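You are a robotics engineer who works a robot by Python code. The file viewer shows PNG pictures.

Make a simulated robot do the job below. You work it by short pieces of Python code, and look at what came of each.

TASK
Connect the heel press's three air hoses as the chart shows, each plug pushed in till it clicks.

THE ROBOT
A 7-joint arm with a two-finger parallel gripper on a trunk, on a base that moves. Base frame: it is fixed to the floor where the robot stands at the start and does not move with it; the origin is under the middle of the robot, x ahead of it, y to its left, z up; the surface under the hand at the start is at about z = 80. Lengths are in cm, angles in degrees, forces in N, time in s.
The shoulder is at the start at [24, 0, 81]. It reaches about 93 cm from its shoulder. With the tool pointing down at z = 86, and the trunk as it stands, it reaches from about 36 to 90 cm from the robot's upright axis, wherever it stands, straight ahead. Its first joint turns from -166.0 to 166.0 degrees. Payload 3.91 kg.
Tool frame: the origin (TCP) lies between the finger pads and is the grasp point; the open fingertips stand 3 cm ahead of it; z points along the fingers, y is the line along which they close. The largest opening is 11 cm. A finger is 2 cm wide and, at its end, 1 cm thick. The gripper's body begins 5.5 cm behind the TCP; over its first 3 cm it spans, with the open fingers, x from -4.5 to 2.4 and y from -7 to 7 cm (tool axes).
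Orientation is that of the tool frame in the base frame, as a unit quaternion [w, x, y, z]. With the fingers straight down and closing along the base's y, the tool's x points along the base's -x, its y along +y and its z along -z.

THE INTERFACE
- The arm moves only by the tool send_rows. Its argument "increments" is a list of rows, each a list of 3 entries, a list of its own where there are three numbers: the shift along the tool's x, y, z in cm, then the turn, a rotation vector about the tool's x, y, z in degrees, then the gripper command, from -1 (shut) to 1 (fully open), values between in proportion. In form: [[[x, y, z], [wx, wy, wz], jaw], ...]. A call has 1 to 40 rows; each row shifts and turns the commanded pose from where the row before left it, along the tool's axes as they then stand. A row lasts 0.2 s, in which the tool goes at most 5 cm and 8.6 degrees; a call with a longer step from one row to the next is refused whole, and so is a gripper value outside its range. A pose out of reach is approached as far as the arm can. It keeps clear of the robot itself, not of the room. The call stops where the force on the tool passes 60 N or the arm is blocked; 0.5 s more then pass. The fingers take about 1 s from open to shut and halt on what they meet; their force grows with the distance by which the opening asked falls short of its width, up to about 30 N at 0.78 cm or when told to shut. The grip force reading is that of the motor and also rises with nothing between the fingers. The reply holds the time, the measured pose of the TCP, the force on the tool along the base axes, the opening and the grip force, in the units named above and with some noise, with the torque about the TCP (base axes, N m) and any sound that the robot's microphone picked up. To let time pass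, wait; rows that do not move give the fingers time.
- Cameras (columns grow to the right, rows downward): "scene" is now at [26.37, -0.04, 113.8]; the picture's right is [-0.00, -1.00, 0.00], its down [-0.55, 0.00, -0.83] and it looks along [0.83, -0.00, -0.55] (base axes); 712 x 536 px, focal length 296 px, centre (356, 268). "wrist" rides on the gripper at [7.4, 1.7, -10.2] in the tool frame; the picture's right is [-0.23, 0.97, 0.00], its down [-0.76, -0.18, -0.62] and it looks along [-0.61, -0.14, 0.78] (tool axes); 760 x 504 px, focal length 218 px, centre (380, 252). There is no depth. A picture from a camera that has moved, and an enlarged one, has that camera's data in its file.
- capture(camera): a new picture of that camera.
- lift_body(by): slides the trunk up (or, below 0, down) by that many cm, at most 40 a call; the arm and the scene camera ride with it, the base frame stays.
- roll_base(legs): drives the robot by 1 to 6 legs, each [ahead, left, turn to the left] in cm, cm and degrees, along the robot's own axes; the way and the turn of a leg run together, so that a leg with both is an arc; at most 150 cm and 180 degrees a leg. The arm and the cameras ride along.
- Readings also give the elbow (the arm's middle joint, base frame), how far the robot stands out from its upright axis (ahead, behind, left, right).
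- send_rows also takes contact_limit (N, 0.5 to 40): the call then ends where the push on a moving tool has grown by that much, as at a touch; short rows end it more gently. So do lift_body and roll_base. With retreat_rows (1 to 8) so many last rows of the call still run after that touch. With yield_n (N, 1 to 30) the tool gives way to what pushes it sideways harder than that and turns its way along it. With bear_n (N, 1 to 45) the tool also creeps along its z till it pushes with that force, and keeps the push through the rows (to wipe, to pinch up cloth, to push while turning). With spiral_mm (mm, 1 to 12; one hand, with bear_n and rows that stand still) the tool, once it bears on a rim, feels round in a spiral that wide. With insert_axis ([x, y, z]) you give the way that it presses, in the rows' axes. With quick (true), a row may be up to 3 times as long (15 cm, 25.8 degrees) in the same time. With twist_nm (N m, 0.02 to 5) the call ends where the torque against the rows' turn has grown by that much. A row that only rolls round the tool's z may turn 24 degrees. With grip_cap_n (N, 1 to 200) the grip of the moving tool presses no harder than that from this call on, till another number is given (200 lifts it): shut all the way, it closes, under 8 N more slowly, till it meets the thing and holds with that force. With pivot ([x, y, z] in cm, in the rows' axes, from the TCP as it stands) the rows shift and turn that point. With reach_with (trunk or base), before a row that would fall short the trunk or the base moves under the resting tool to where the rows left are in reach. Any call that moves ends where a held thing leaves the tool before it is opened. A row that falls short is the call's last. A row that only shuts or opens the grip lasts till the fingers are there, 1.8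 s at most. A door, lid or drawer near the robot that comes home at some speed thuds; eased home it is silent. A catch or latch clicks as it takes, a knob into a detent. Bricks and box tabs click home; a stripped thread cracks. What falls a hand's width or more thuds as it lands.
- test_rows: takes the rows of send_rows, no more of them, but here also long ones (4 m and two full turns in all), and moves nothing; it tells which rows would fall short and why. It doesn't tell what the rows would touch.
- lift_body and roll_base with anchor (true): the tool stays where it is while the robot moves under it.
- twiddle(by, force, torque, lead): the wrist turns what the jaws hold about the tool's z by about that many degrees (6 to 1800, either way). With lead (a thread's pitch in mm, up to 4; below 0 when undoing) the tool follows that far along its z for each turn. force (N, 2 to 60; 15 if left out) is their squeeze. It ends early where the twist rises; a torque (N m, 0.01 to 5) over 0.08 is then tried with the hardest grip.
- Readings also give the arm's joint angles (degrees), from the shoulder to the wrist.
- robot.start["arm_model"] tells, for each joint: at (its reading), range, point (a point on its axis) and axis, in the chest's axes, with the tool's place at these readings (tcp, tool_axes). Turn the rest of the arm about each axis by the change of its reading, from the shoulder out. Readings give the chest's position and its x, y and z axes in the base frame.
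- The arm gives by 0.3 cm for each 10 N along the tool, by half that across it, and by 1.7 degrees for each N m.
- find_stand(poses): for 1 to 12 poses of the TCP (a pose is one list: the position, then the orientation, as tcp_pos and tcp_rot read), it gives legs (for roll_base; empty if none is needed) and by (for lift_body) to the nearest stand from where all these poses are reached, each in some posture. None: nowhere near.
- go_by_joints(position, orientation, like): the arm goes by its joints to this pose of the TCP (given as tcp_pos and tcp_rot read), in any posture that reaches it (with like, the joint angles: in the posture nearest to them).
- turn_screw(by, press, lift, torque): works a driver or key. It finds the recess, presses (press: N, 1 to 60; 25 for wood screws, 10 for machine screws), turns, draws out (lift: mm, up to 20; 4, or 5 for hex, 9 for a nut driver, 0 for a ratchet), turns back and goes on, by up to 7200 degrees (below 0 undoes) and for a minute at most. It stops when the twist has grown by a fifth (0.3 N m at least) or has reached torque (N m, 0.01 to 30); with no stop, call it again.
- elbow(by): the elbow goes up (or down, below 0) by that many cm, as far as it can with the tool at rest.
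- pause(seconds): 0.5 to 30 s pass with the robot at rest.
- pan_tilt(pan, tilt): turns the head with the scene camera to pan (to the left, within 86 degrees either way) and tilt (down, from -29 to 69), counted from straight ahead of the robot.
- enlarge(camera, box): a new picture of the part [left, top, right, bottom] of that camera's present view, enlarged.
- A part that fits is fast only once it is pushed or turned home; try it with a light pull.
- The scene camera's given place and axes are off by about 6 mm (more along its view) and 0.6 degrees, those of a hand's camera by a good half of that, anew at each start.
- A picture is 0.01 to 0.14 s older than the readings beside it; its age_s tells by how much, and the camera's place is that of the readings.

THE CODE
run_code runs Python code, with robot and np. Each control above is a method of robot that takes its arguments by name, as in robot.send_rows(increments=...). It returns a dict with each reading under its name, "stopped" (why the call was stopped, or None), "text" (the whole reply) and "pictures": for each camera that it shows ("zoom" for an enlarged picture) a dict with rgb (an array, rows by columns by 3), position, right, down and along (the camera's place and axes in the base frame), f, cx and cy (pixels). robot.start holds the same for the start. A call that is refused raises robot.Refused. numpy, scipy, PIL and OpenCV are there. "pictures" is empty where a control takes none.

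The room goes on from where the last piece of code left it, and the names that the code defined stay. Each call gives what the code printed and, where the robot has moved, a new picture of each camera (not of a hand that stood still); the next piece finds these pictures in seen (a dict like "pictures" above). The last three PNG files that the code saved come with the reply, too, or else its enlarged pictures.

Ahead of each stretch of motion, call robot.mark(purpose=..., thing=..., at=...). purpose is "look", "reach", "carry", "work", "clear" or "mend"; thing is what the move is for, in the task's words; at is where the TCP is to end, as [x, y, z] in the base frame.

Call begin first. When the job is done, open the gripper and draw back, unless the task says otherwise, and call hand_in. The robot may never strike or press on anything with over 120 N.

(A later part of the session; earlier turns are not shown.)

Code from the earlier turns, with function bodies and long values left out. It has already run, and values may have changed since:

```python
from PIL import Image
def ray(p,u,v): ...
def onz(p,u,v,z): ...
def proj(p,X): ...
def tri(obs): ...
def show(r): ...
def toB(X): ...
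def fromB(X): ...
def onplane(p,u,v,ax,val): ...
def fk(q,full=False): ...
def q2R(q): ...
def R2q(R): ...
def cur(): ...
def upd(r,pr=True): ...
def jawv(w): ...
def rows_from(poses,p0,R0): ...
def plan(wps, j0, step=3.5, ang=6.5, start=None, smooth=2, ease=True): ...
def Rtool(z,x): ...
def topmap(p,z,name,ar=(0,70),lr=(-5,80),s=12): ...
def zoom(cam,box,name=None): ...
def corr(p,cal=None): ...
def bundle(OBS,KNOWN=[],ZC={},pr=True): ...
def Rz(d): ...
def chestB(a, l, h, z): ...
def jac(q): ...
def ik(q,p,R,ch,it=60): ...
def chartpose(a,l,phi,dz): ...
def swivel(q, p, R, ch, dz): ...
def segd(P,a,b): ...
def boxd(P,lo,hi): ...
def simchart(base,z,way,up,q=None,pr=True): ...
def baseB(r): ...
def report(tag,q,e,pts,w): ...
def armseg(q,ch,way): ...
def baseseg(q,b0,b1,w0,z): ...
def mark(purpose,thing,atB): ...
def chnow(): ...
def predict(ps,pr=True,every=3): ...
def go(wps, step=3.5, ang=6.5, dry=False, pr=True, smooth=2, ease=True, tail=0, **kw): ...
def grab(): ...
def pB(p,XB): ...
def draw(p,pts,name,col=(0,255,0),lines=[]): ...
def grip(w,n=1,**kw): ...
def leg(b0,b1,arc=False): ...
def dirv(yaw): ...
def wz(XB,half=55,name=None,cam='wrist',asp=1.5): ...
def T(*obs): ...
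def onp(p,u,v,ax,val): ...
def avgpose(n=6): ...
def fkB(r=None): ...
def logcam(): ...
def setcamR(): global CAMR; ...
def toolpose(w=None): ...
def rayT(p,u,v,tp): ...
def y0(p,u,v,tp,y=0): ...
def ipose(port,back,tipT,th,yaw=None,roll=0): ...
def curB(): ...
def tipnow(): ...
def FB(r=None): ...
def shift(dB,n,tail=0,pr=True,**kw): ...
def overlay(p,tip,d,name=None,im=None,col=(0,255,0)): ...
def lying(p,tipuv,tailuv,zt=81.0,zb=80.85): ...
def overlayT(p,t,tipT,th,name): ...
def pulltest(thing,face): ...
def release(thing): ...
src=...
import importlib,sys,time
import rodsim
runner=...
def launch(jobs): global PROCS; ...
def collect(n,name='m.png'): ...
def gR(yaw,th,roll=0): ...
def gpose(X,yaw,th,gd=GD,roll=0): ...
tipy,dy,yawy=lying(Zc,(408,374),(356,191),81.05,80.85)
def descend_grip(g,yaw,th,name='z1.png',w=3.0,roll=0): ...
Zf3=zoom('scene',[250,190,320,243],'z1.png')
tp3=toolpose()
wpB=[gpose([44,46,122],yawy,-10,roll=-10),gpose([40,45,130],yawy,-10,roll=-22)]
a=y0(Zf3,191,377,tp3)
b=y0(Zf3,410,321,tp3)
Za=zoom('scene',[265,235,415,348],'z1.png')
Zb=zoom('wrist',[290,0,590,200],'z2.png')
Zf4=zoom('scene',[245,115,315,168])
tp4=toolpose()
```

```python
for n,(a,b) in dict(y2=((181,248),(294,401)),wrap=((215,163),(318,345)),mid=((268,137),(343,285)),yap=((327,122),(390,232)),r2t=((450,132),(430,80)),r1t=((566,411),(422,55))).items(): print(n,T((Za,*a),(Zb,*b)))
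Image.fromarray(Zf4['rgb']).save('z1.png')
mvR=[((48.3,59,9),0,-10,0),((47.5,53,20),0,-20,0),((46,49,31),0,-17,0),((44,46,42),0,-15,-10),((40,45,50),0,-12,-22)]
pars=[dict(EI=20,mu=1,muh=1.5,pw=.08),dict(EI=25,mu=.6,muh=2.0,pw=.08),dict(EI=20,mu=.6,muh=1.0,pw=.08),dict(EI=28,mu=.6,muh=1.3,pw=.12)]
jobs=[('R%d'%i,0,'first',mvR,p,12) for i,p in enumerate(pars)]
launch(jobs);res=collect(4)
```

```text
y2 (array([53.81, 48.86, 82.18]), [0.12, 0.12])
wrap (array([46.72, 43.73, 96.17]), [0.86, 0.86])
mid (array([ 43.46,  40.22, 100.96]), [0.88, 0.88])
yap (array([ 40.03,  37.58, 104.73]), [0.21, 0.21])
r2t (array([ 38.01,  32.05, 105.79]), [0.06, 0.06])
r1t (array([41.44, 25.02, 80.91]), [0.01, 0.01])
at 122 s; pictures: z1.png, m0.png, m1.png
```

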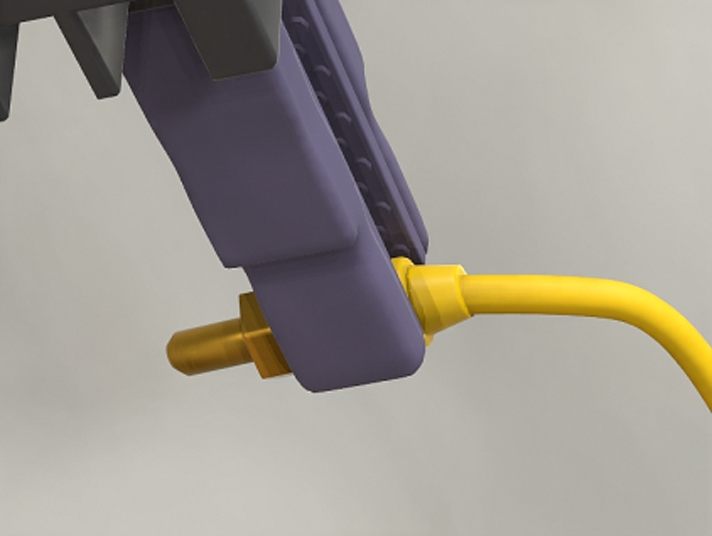

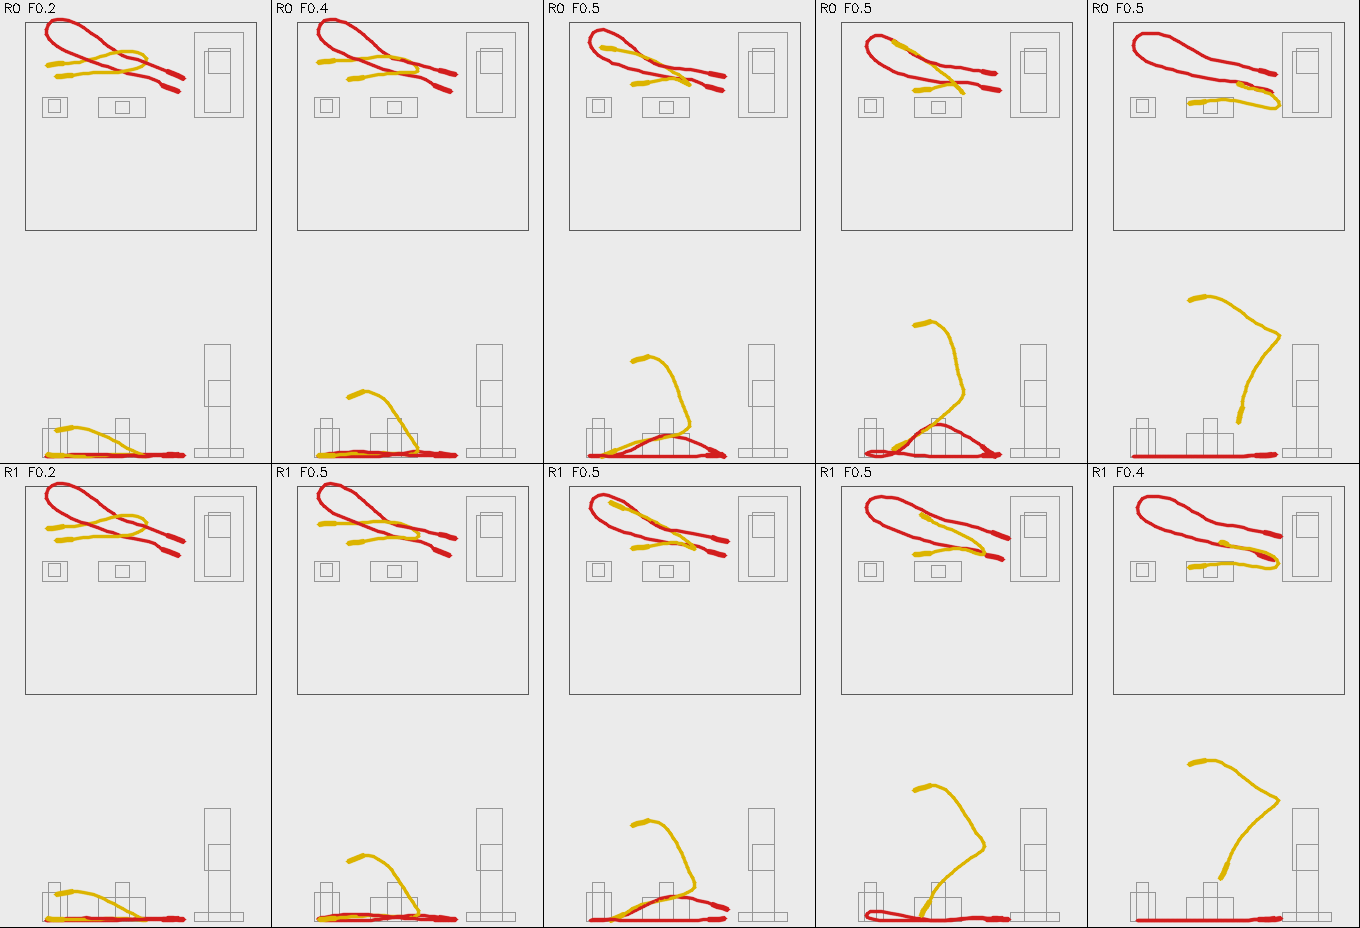

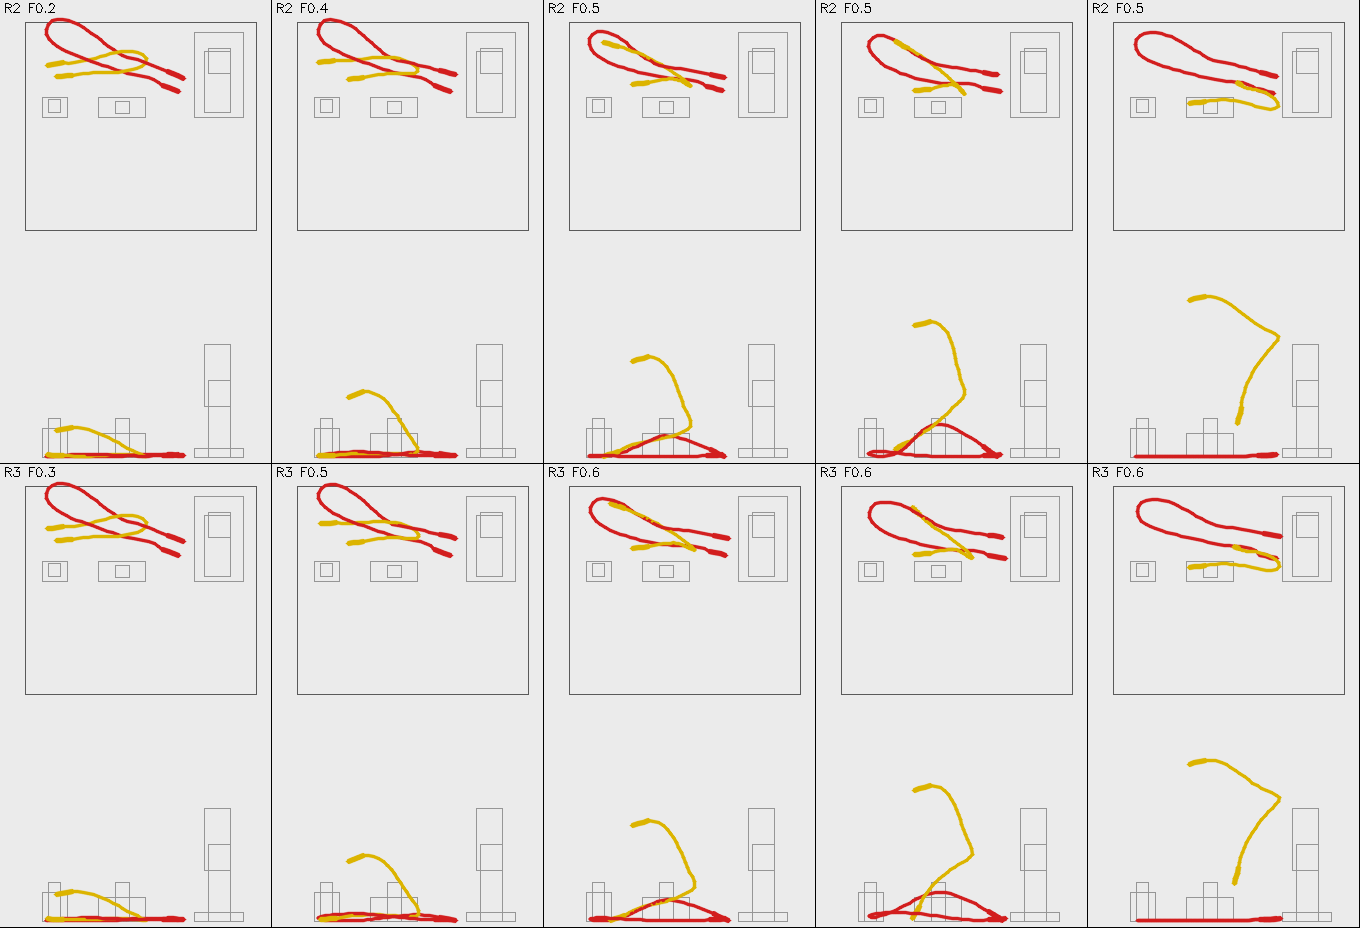

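```python
a=y0(Zf4,167,352,tp4);b=y0(Zf4,466,293,tp4);print('in hand',a,b,np.linalg.norm(a-b),np.degrees(np.arctan2((a-b)[2],-(a-b)[0])))
s2=src.replace("s.Fg=np.zeros(3)\n","s.Fg=np.zeros(3);s.ug=np.zeros((N,3));s.up=np.zeros((len(s.l),len(s.l),3));s.last=np.zeros((len(s.l),len(s.l)),int)\n",1)
s2=s2.replace("F+=s.fr(s.v*[1,1,0],Nn,s.mu)","s.ug,f_=s.st(s.ug,s.v*[1,1,0],Nn,s.mu);F+=f_")
s2=s2.replace("    def step(s):","""    def st(s,u,vt,Nn,mu,k=4.):
        u=u+vt*s.dt;u*=np.minimum(1,mu*Nn/(k*np.sqrt((u*u).sum(1))+1e-12))[:,None]
        f=-k*u-0.002*vt;f*=np.minimum(1,mu*Nn/(np.sqrt((f*f).sum(1))+1e-12))[:,None]
        return u,f
    def step(s):""")
s2=s2.replace("f=nn*Nn[:,None]+s.fr((v-nn*(v*nn).sum(1)[:,None])*.5,Nn,s.muh)","""pa,pb=s.pa[h],s.pb[h];uu=s.up[pa,pb]*(s.last[pa,pb]>=s.n-5)[:,None];uu-=nn*(uu*nn).sum(1)[:,None];vn=(v*nn).sum(1)
                s.up[pa,pb],f=s.st(uu,v-nn*vn[:,None],Nn,s.muh);s.last[pa,pb]=s.n;f=f+nn*(Nn-0.002*vn)[:,None]""")
s2=s2.replace("(s.om[s.j1]-s.om[s.j0])*0.004","(s.om[s.j1]-s.om[s.j0])*0.006")
open('rodsim.py','w').write(s2);importlib.reload(rodsim)
runner2=runner.replace("    return sn\n","    pickle.dump(s,open('state_%s.pk'%name,'wb'))\n    return sn\ndef cont(name,state,moves):\n    s=pickle.load(open('state_%s.pk'%state,'rb'));sn=[]\n    for m in moves:\n        pp,yaw,ra,rl,T=m[:5];f=s.move('h',pp,Rz(yaw)@Ra(ra)@Rl(rl),T)\n        if len(m)==5: sn.append(('%s F%.1f'%(name,f),s.rods()))\n    pickle.dump(s,open('state_%s.pk'%name,'wb'))\n    return sn\n").replace("out.append(job(*j))","out.append(cont(*j) if len(j)==3 else job(*j))")
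open('runner.py','w').write(runner2)
pars=[dict(EI=20,mu=.6,muh=.6,pw=.08),dict(EI=20,mu=.8,muh=1.0,pw=.08),dict(EI=20,mu=.6,muh=1.0,pw=.04),dict(EI=25,mu=.6,muh=1.3,pw=.08)]
jobs=[('R%d'%i,0,'first',mvR,p,12) for i,p in enumerate(pars)]
launch(jobs);res=collect(4)
```

```text
in hand [-3.64  0.    3.17] [1.49 0.   3.08] 5.125016891914592 0.9801156914253226
Traceback (most recent call last):
  File "code71", line 13, in <module>
    open('rodsim.py','w').write(s2);importlib.reload(rodsim)
                                    ~~~~~~~~~~~~~~~~^^^^^^^^
ImportError: module rodsim not in sys.modules
at 122 s; pictures: none, as the robot has not moved
```

```python
runner2=runner.replace("    return sn\n","    pickle.dump(s,open('state_%s.pk'%name,'wb'))\n    return sn\ndef cont(name,state,moves):\n    s=pickle.load(open('state_%s.pk'%state,'rb'));sn=[]\n    for m in moves:\n        pp,yaw,ra,rl,T=m[:5];f=s.move('h',pp,Rz(yaw)@Ra(ra)@Rl(rl),T)\n        if len(m)==5: sn.append(('%s F%.1f'%(name,f),s.rods()))\n    pickle.dump(s,open('state_%s.pk'%name,'wb'))\n    return sn\n").replace("out.append(job(*j))","out.append(cont(*j) if len(j)==3 else job(*j))")
open('runner.py','w').write(runner2)
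pars=[dict(EI=20,mu=.6,muh=.6,pw=.08),dict(EI=20,mu=.8,muh=1.0,pw=.08),dict(EI=20,mu=.6,muh=1.0,pw=.04),dict(EI=25,mu=.6,muh=1.3,pw=.08)]
jobs=[('R%d'%i,0,'first',mvR,p,12) for i,p in enumerate(pars)]
launch(jobs);res=collect(4)
```

```text
at 122 s; pictures: m0.png, m1.png
```

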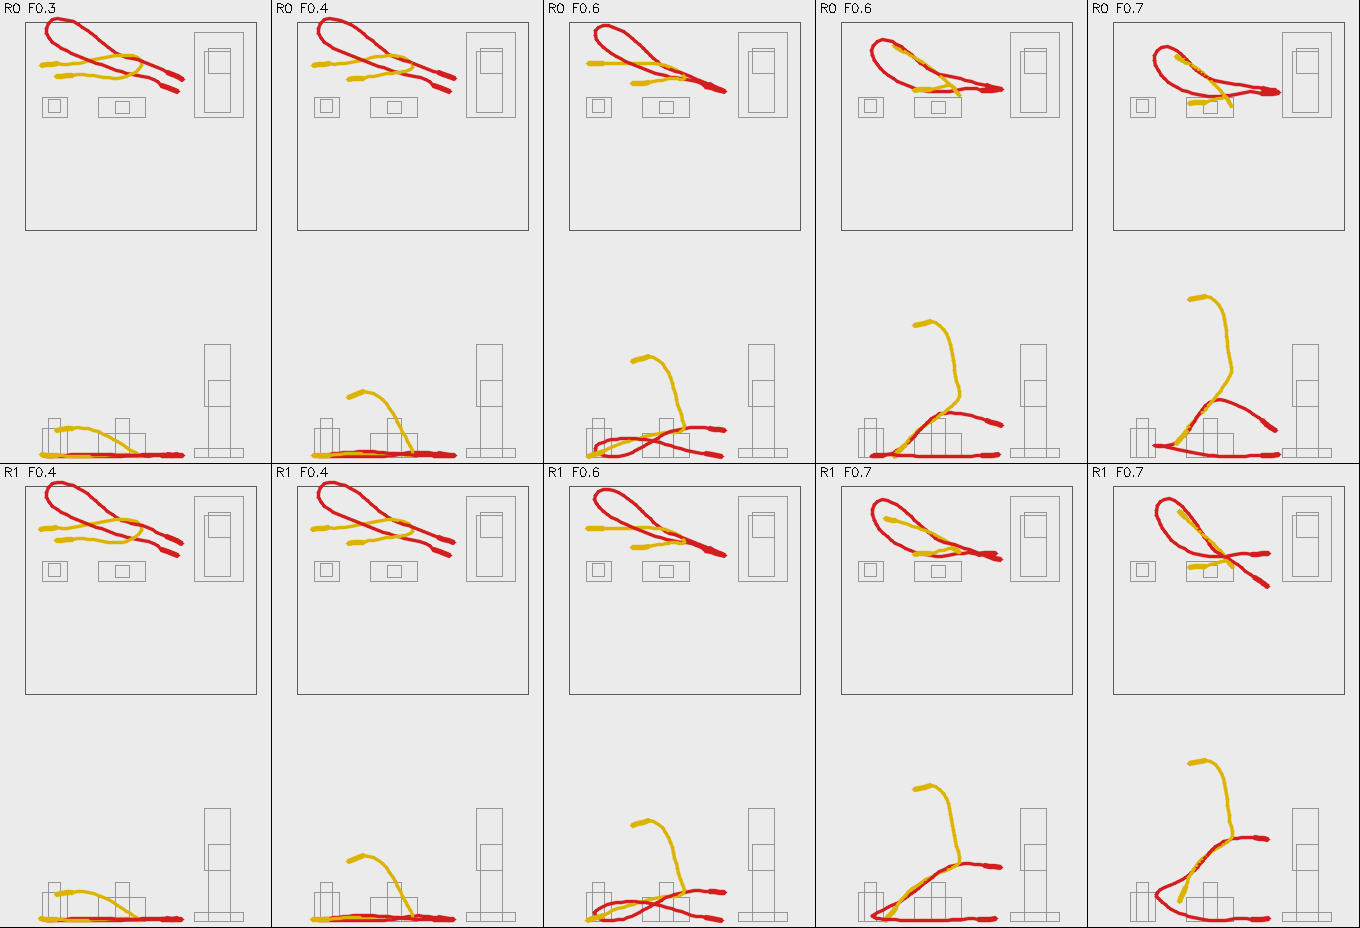

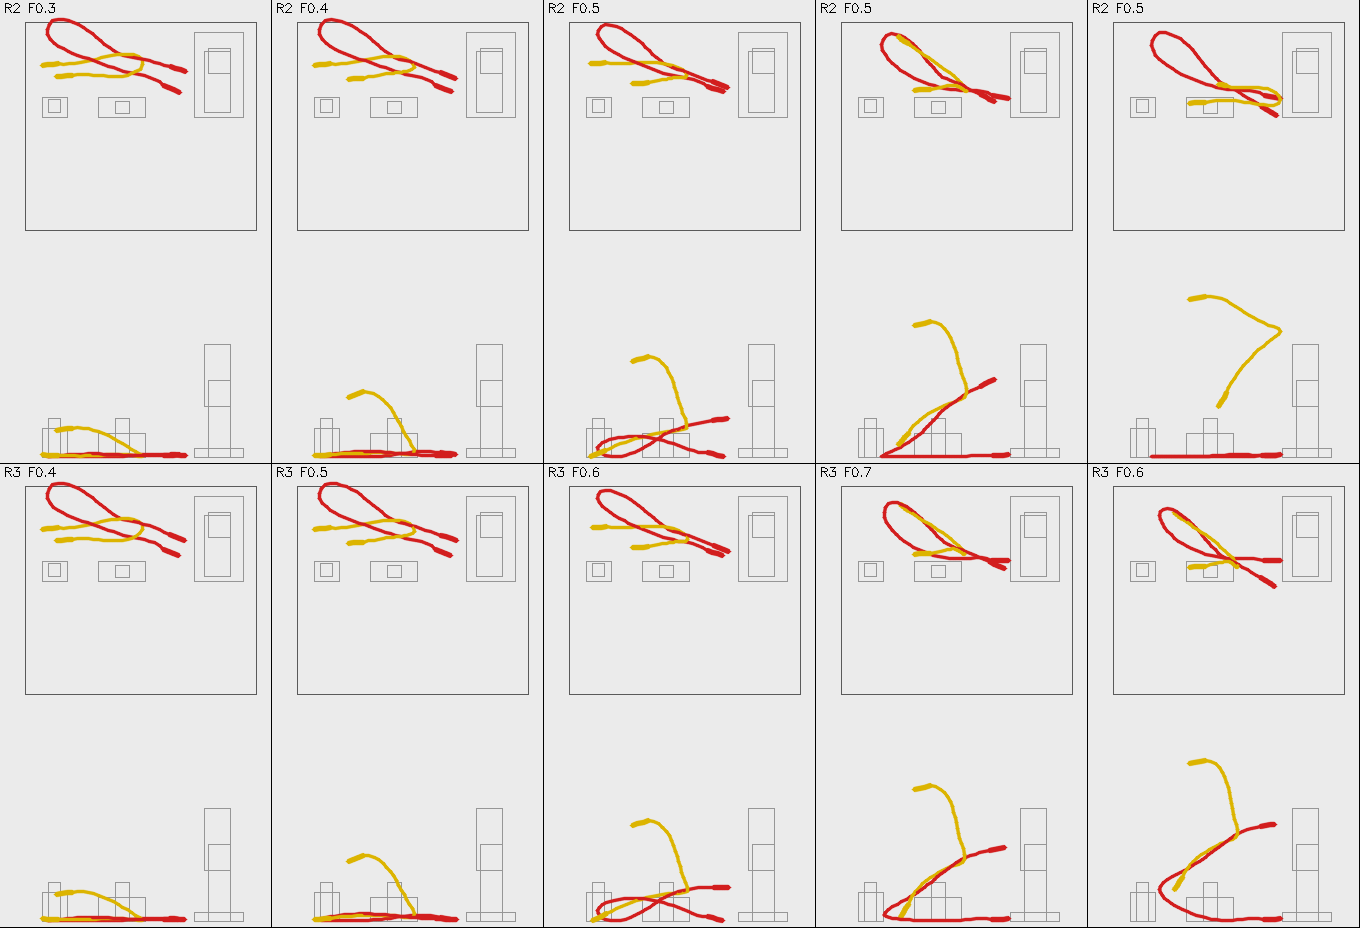

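```python
def mv(p,yaw=0,ra=-12,rl=-22,T=0.7): return (p,yaw,ra,rl,T)
C={'up':[mv((39,45,56)),mv((38,45,62)),mv((36,45,68)),mv((34,45,74)),mv((34,45,74))],
'fwd':[mv((33,44,49),-15),mv((26,42,46),-35),mv((19,40,42),-55),mv((12,38,38),-75),mv((8,37,32),-95)],
'down':[mv((40,45,50),0,-35),mv((40,45,50),0,-60),mv((40,45,54),0,-80),mv((38,45,58),0,-80),mv((38,45,58),0,-80)],
'yawp':[mv((40,43,51),25),mv((42,41,52),50),mv((44,39,53),75),mv((44,39,55),100),mv((44,39,55),100)],
'yawm':[mv((38,45,52),-25),mv((36,43,53),-50),mv((34,41,54),-75),mv((32,40,55),-95),mv((32,40,55),-95)]}
sh=[]
for k in range(5): sh+=[((40,45,55),0,-12,-22,0.2,0),((40,45,49),0,-12,-22,0.2)]
C['shake']=sh
jobs=[(k,'R1',v) for k,v in C.items()]
launch(jobs);res=collect(6)
```

```text
at 122 s; pictures: m0.png, m1.png, m2.png
```

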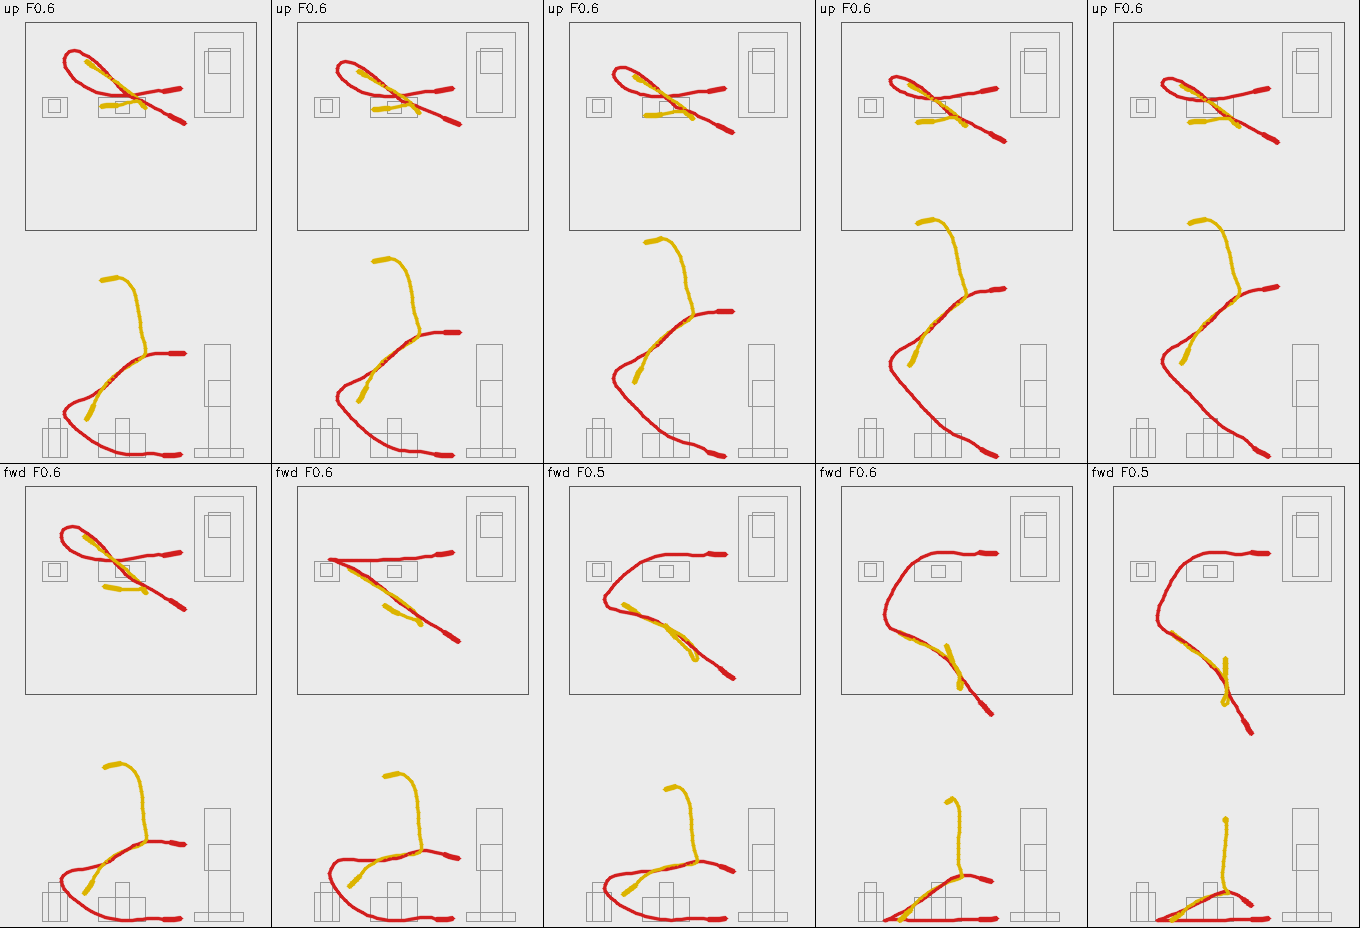

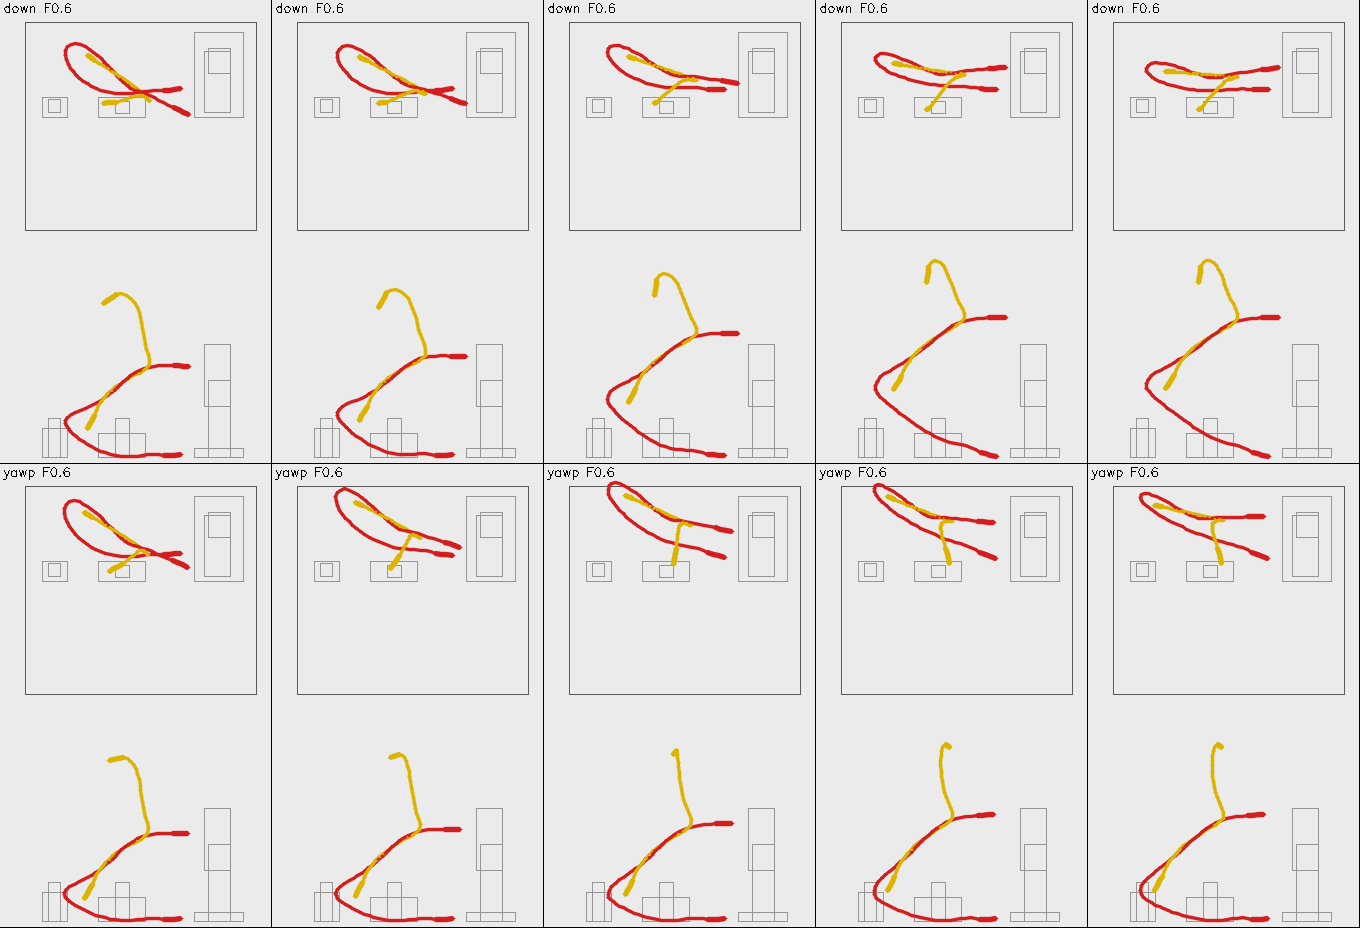

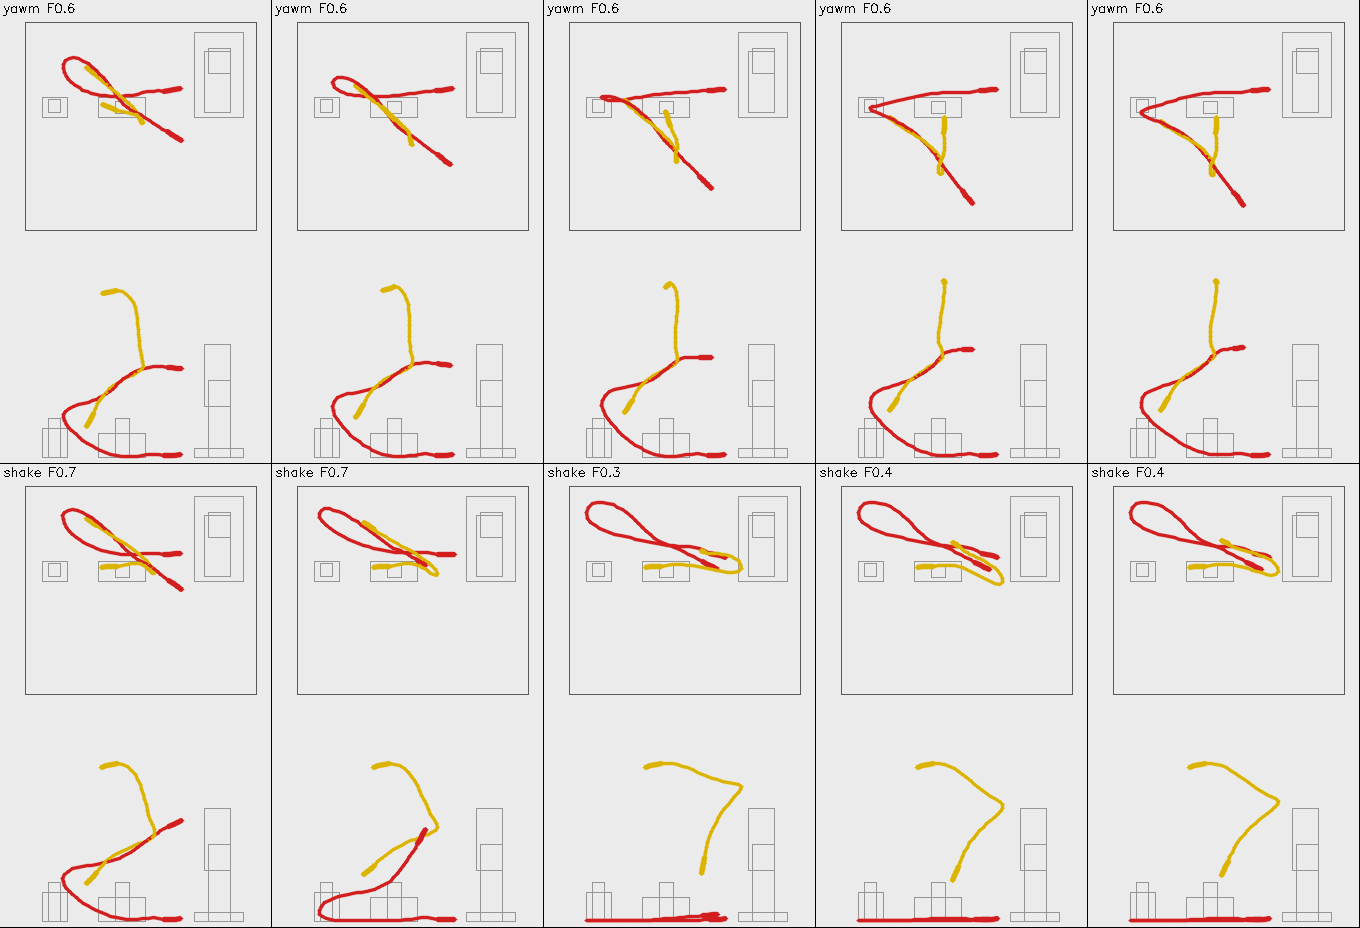

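```python
def shake_moves(p0,pat,ncyc,ra,rl,dirn=(0,0,1),wn=14,snap_every=1):
    out=[(p0,0,ra,rl,0.8,0)];x=0;v=0;cmd=0;dt=0.04
    for c in range(ncyc):
        for k,dz in enumerate(pat):
            for i in range(5):
                cmd+=dz/5
                for _ in range(10): v+=(wn*wn*(cmd-x)-2*wn*v)*dt/10;x+=v*dt/10
                m=(np.array(p0)+x*np.array(dirn),0,ra,rl,dt)
                out.append(m if (k==len(pat)-1 and i==4 and c%snap_every==snap_every-1) else m+(0,))
    return out
C={'z8':shake_moves((40,46,52),[-8,0,8,0],5,-12,-22),
'z10f':shake_moves((40,46,52),[-10,10],10,-12,-22,snap_every=2),
'z8up':shake_moves((40,46,56),[-8,0,8,0],5,25,-22),
'z10fup':shake_moves((40,46,56),[-10,10],10,25,-22,snap_every=2),
'l10f':shake_moves((40,48,54),[-10,10],10,25,-22,(0,1,0),snap_every=2),
'l8':shake_moves((40,48,54),[-8,0,8,0],5,25,-22,(0,1,0))}
jobs=[(k,'R1',v) for k,v in C.items()]
launch(jobs);res=collect(6)
```

```text
at 122 s; pictures: m0.png, m1.png, m2.png
```

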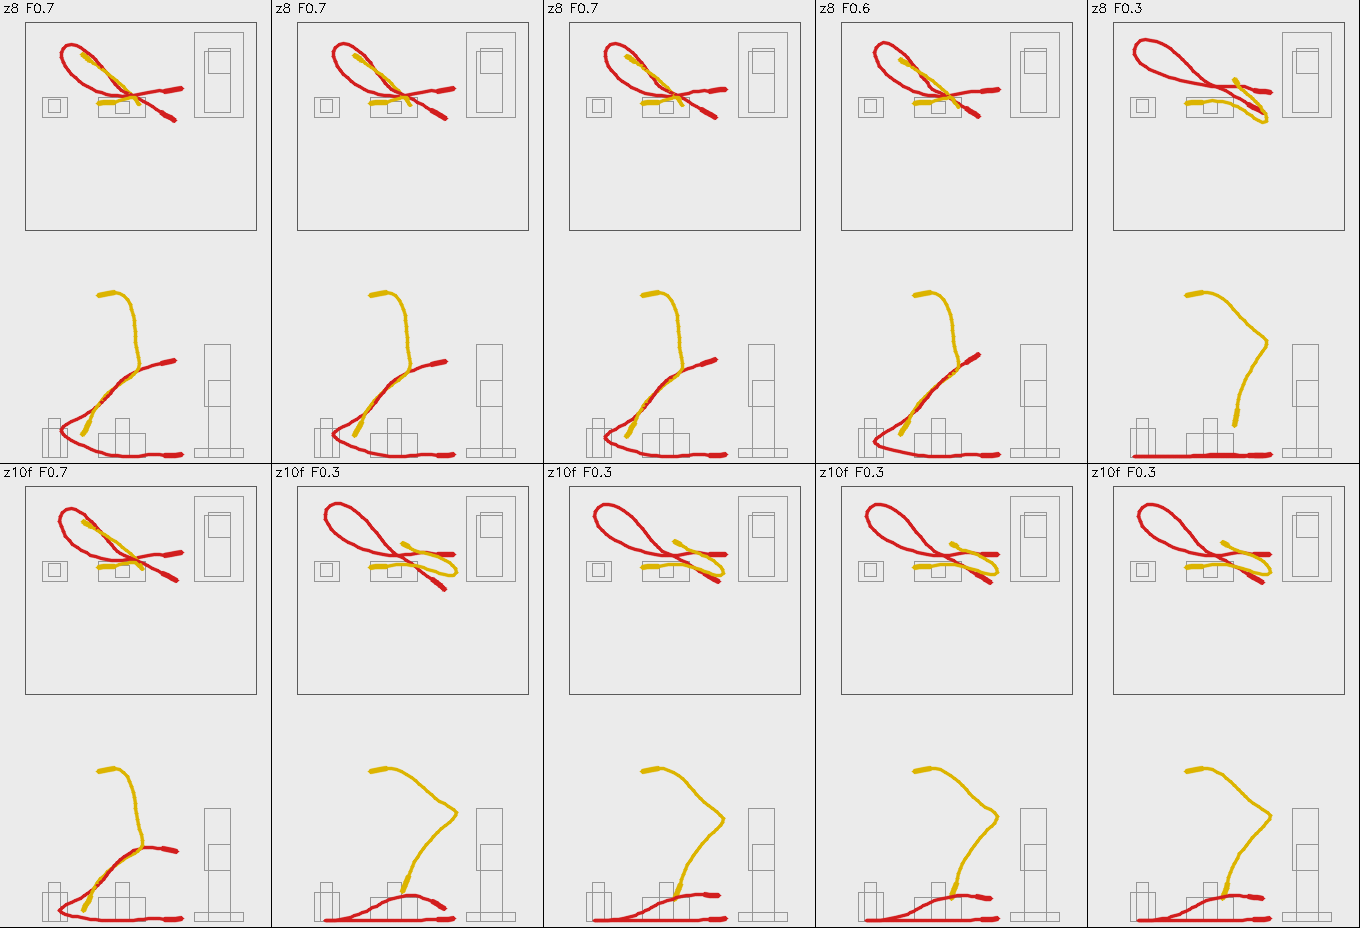

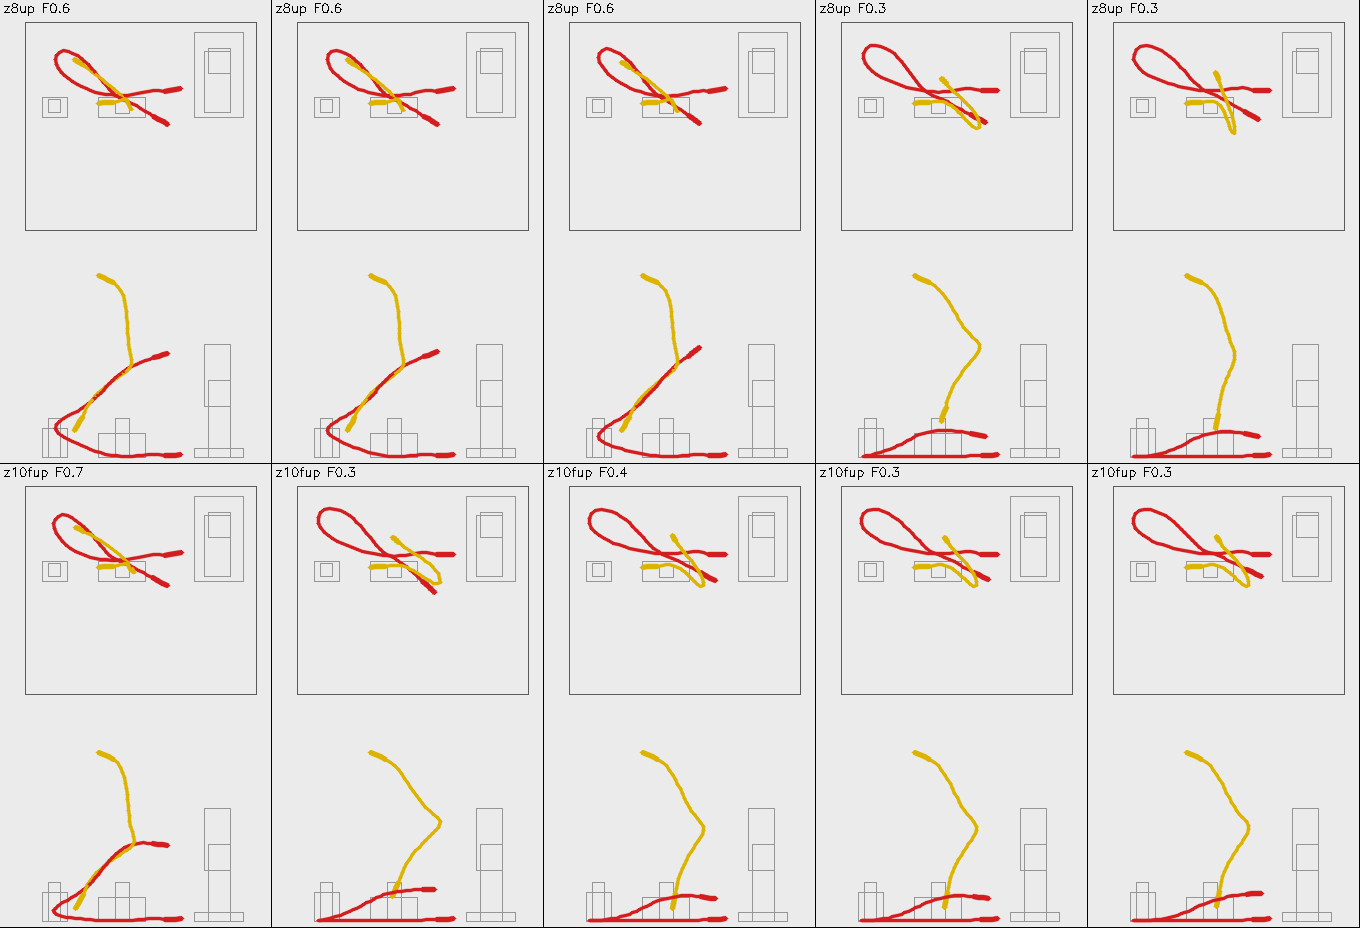

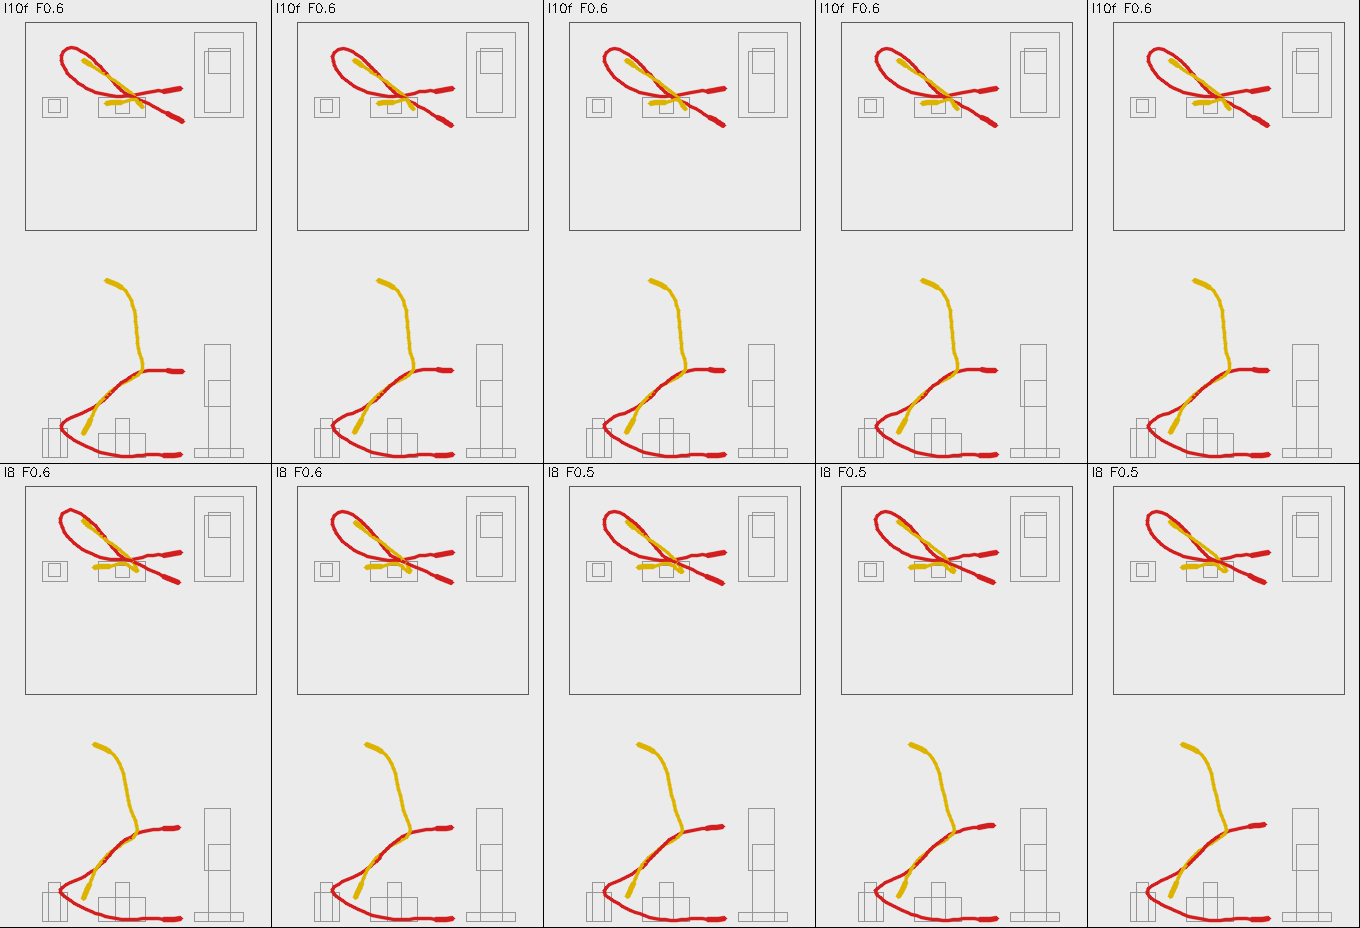

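```python
def shake_moves(p0,pat,ncyc,yaw,ra,rl,wn=14,snap_every=1):
    out=[(p0,yaw,ra,rl,1.5,0),(p0,yaw,ra,rl,0.5)];x=0;v=0;cmd=0;dt=0.04
    for c in range(ncyc):
        for k,dz in enumerate(pat):
            for i in range(5):
                cmd+=dz/5
                for _ in range(10): v+=(wn*wn*(cmd-x)-2*wn*v)*dt/10;x+=v*dt/10
                m=(np.array(p0)+x*np.array([0,0,1]),yaw,ra,rl,dt)
                out.append(m if (k==len(pat)-1 and i==4 and c%snap_every==snap_every-1) else m+(0,))
    return out
jobs=[('s1','R1',shake_moves((46,47,52),[-10,10],8,20,20,-20,snap_every=2)),('s2','R3',shake_moves((46,47,52),[-10,10],8,20,20,-20,snap_every=2)),
('s3','R1',shake_moves((46,47,52),[-10,0,10,0],4,20,20,-20)),('s4','R3',shake_moves((46,47,52),[-10,0,10,0],4,20,20,-20))]
launch(jobs);res=collect(4)
SH=gpose([46,47,132],yawy+20,20,roll=-20)
ps=go([SH,(SH[0]-[0,0,10],SH[1])],dry=True)
```

```text
2 [ 41.  46. 133.] [  34.  117.  -64.   82.  100. -104.  -45.] err 0.0 elb [ 16.  19. 134.] wr [ 34.  45. 152.]
5 [ 44.  46. 134.] [  31.  112.  -59.   72.  104. -102.  -60.] err 0.0 elb [ 18.  19. 132.] wr [ 39.  40. 153.]
8 [ 46.  46. 131.] [  31.  106.  -57.   69.  107. -100.  -68.] err 0.0 elb [ 19.  19. 128.] wr [ 42.  37. 149.]
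11 [ 46.  46. 124.] [ 34.  99. -60.  79. 104. -95. -66.] err 0.0 elb [ 19.  16. 124.] wr [ 42.  37. 142.]
12 every row is in reach
at 122 s; pictures: scene, wrist, m0.png, m1.png
```

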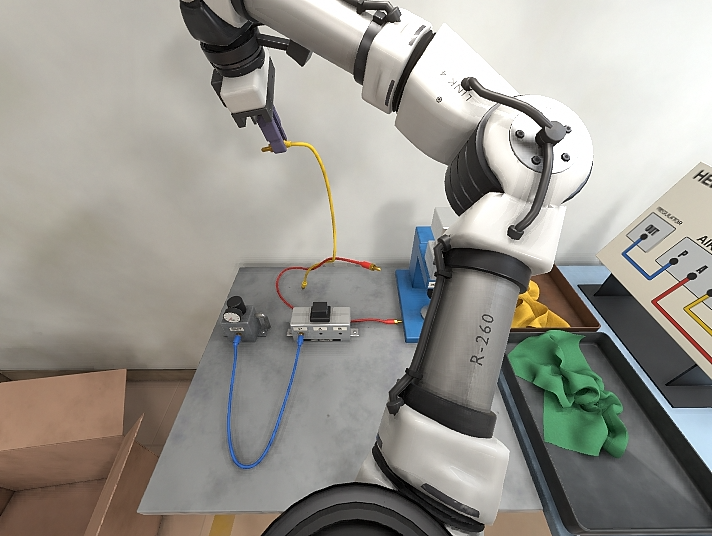

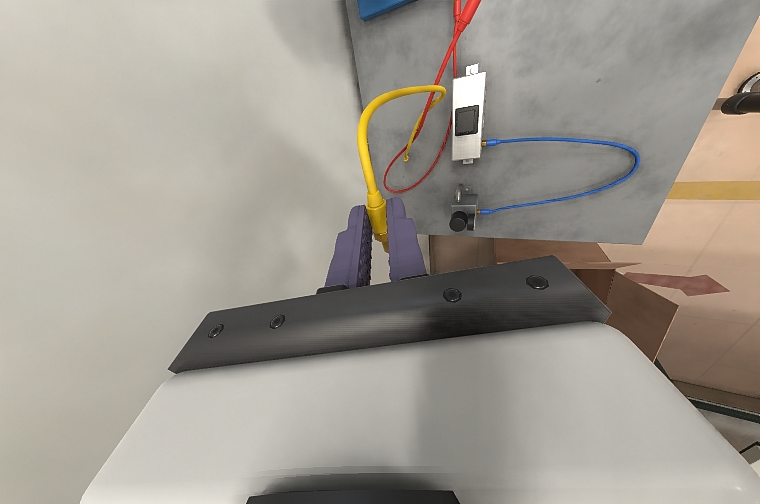

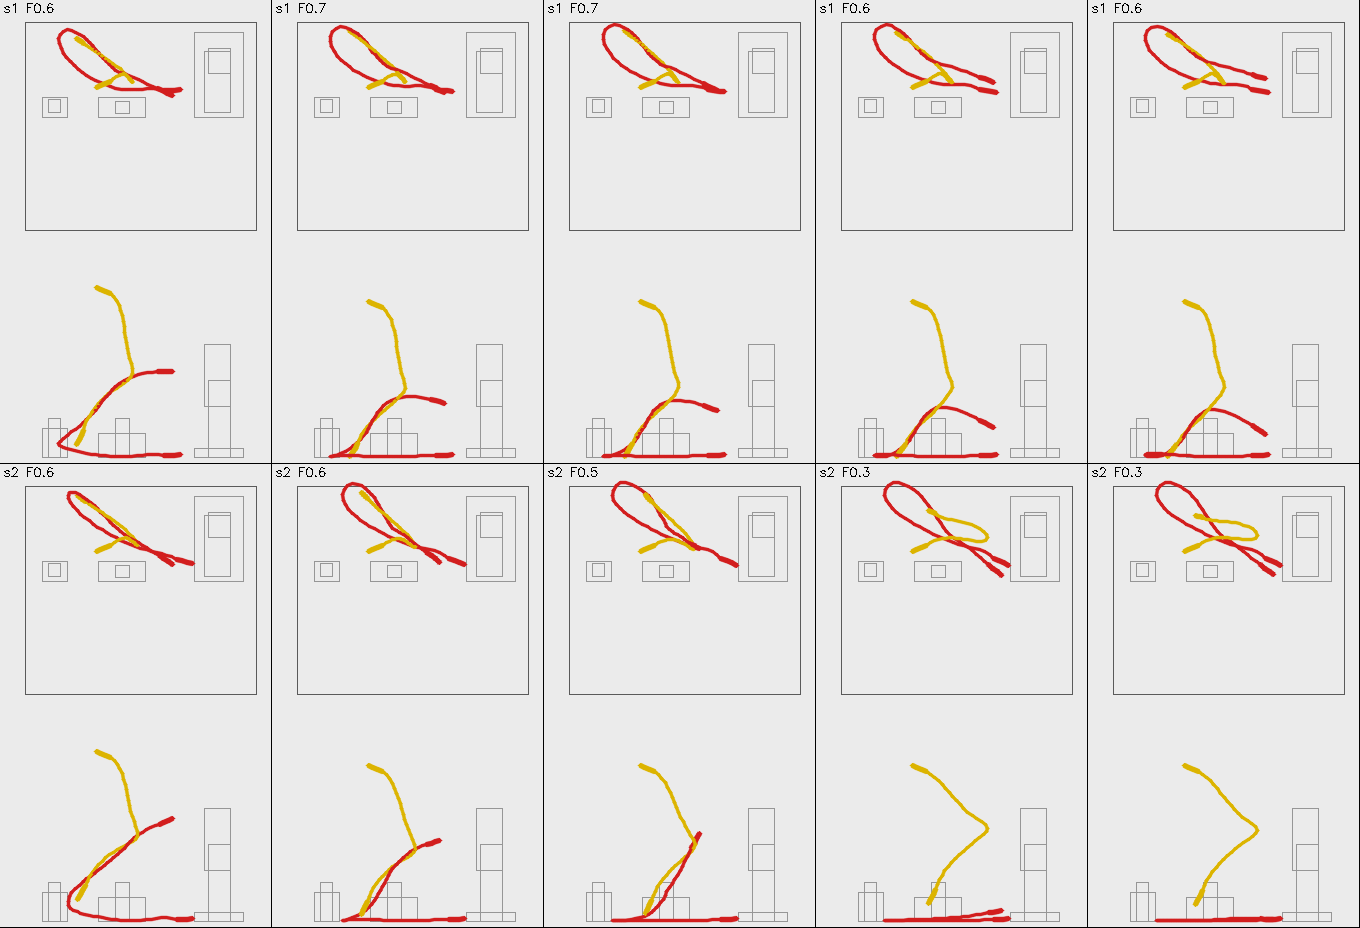

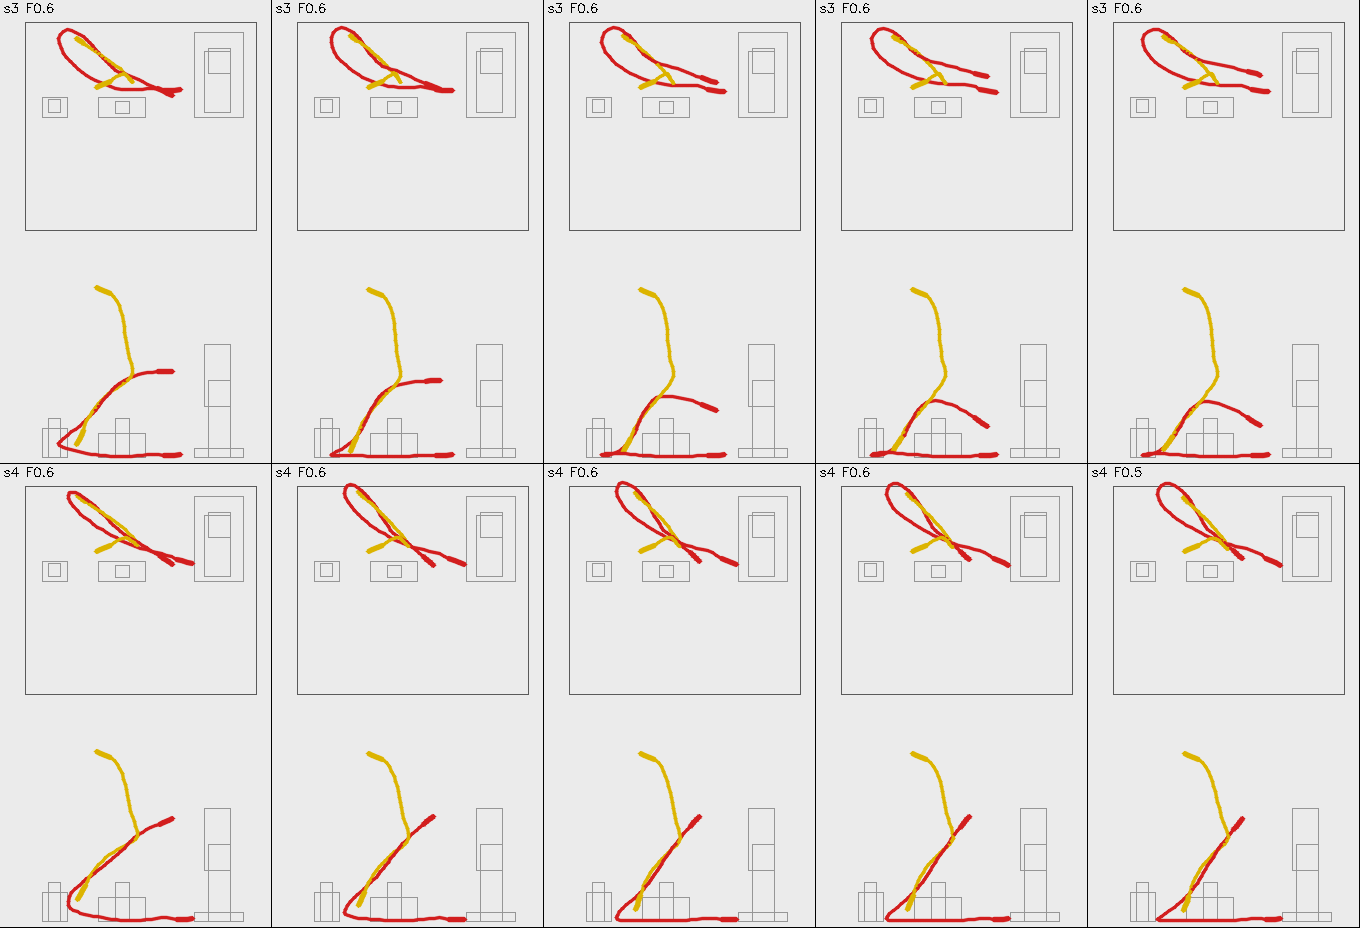

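```python
jobs=[('s1','R1',shake_moves((45,47,58),[-10,10],8,20,25,-28,snap_every=2)),('s2','R3',shake_moves((45,47,58),[-10,10],8,20,25,-28,snap_every=2)),
('s3','R1',shake_moves((45,47,59),[-10,0,10,0],4,20,25,-28)),('s4','R3',shake_moves((45,47,59),[-10,0,10,0],4,20,25,-28))]
launch(jobs);res=collect(4)
SH=gpose([45,47,138],yawy+20,25,roll=-28)
ps=go([SH,(SH[0]-[0,0,10],SH[1])],dry=True)
```

```text
2 [ 41.  46. 135.] [  34.  118.  -62.   82.  100. -104.  -44.] err 0.0 elb [ 16.  19. 135.] wr [ 33.  44. 153.]
5 [ 42.  46. 137.] [  33.  114.  -56.   74.  104. -101.  -58.] err 0.0 elb [ 17.  18. 133.] wr [ 36.  39. 156.]
8 [ 44.  46. 139.] [ 31. 109. -50.  66. 109. -99. -70.] err 0.0 elb [ 18.  19. 130.] wr [ 40.  34. 155.]
11 [ 44.  46. 132.] [ 35. 101. -52.  77. 107. -94. -68.] err 0.0 elb [ 19.  16. 125.] wr [ 40.  34. 148.]
12 [ 44.  46. 130.] [ 36.  99. -53.  80. 106. -93. -68.] err 0.0 elb [ 19.  15. 124.] wr [ 40.  34. 146.]
13 every row is in reach
at 122 s; pictures: scene, wrist, m0.png, m1.png
```

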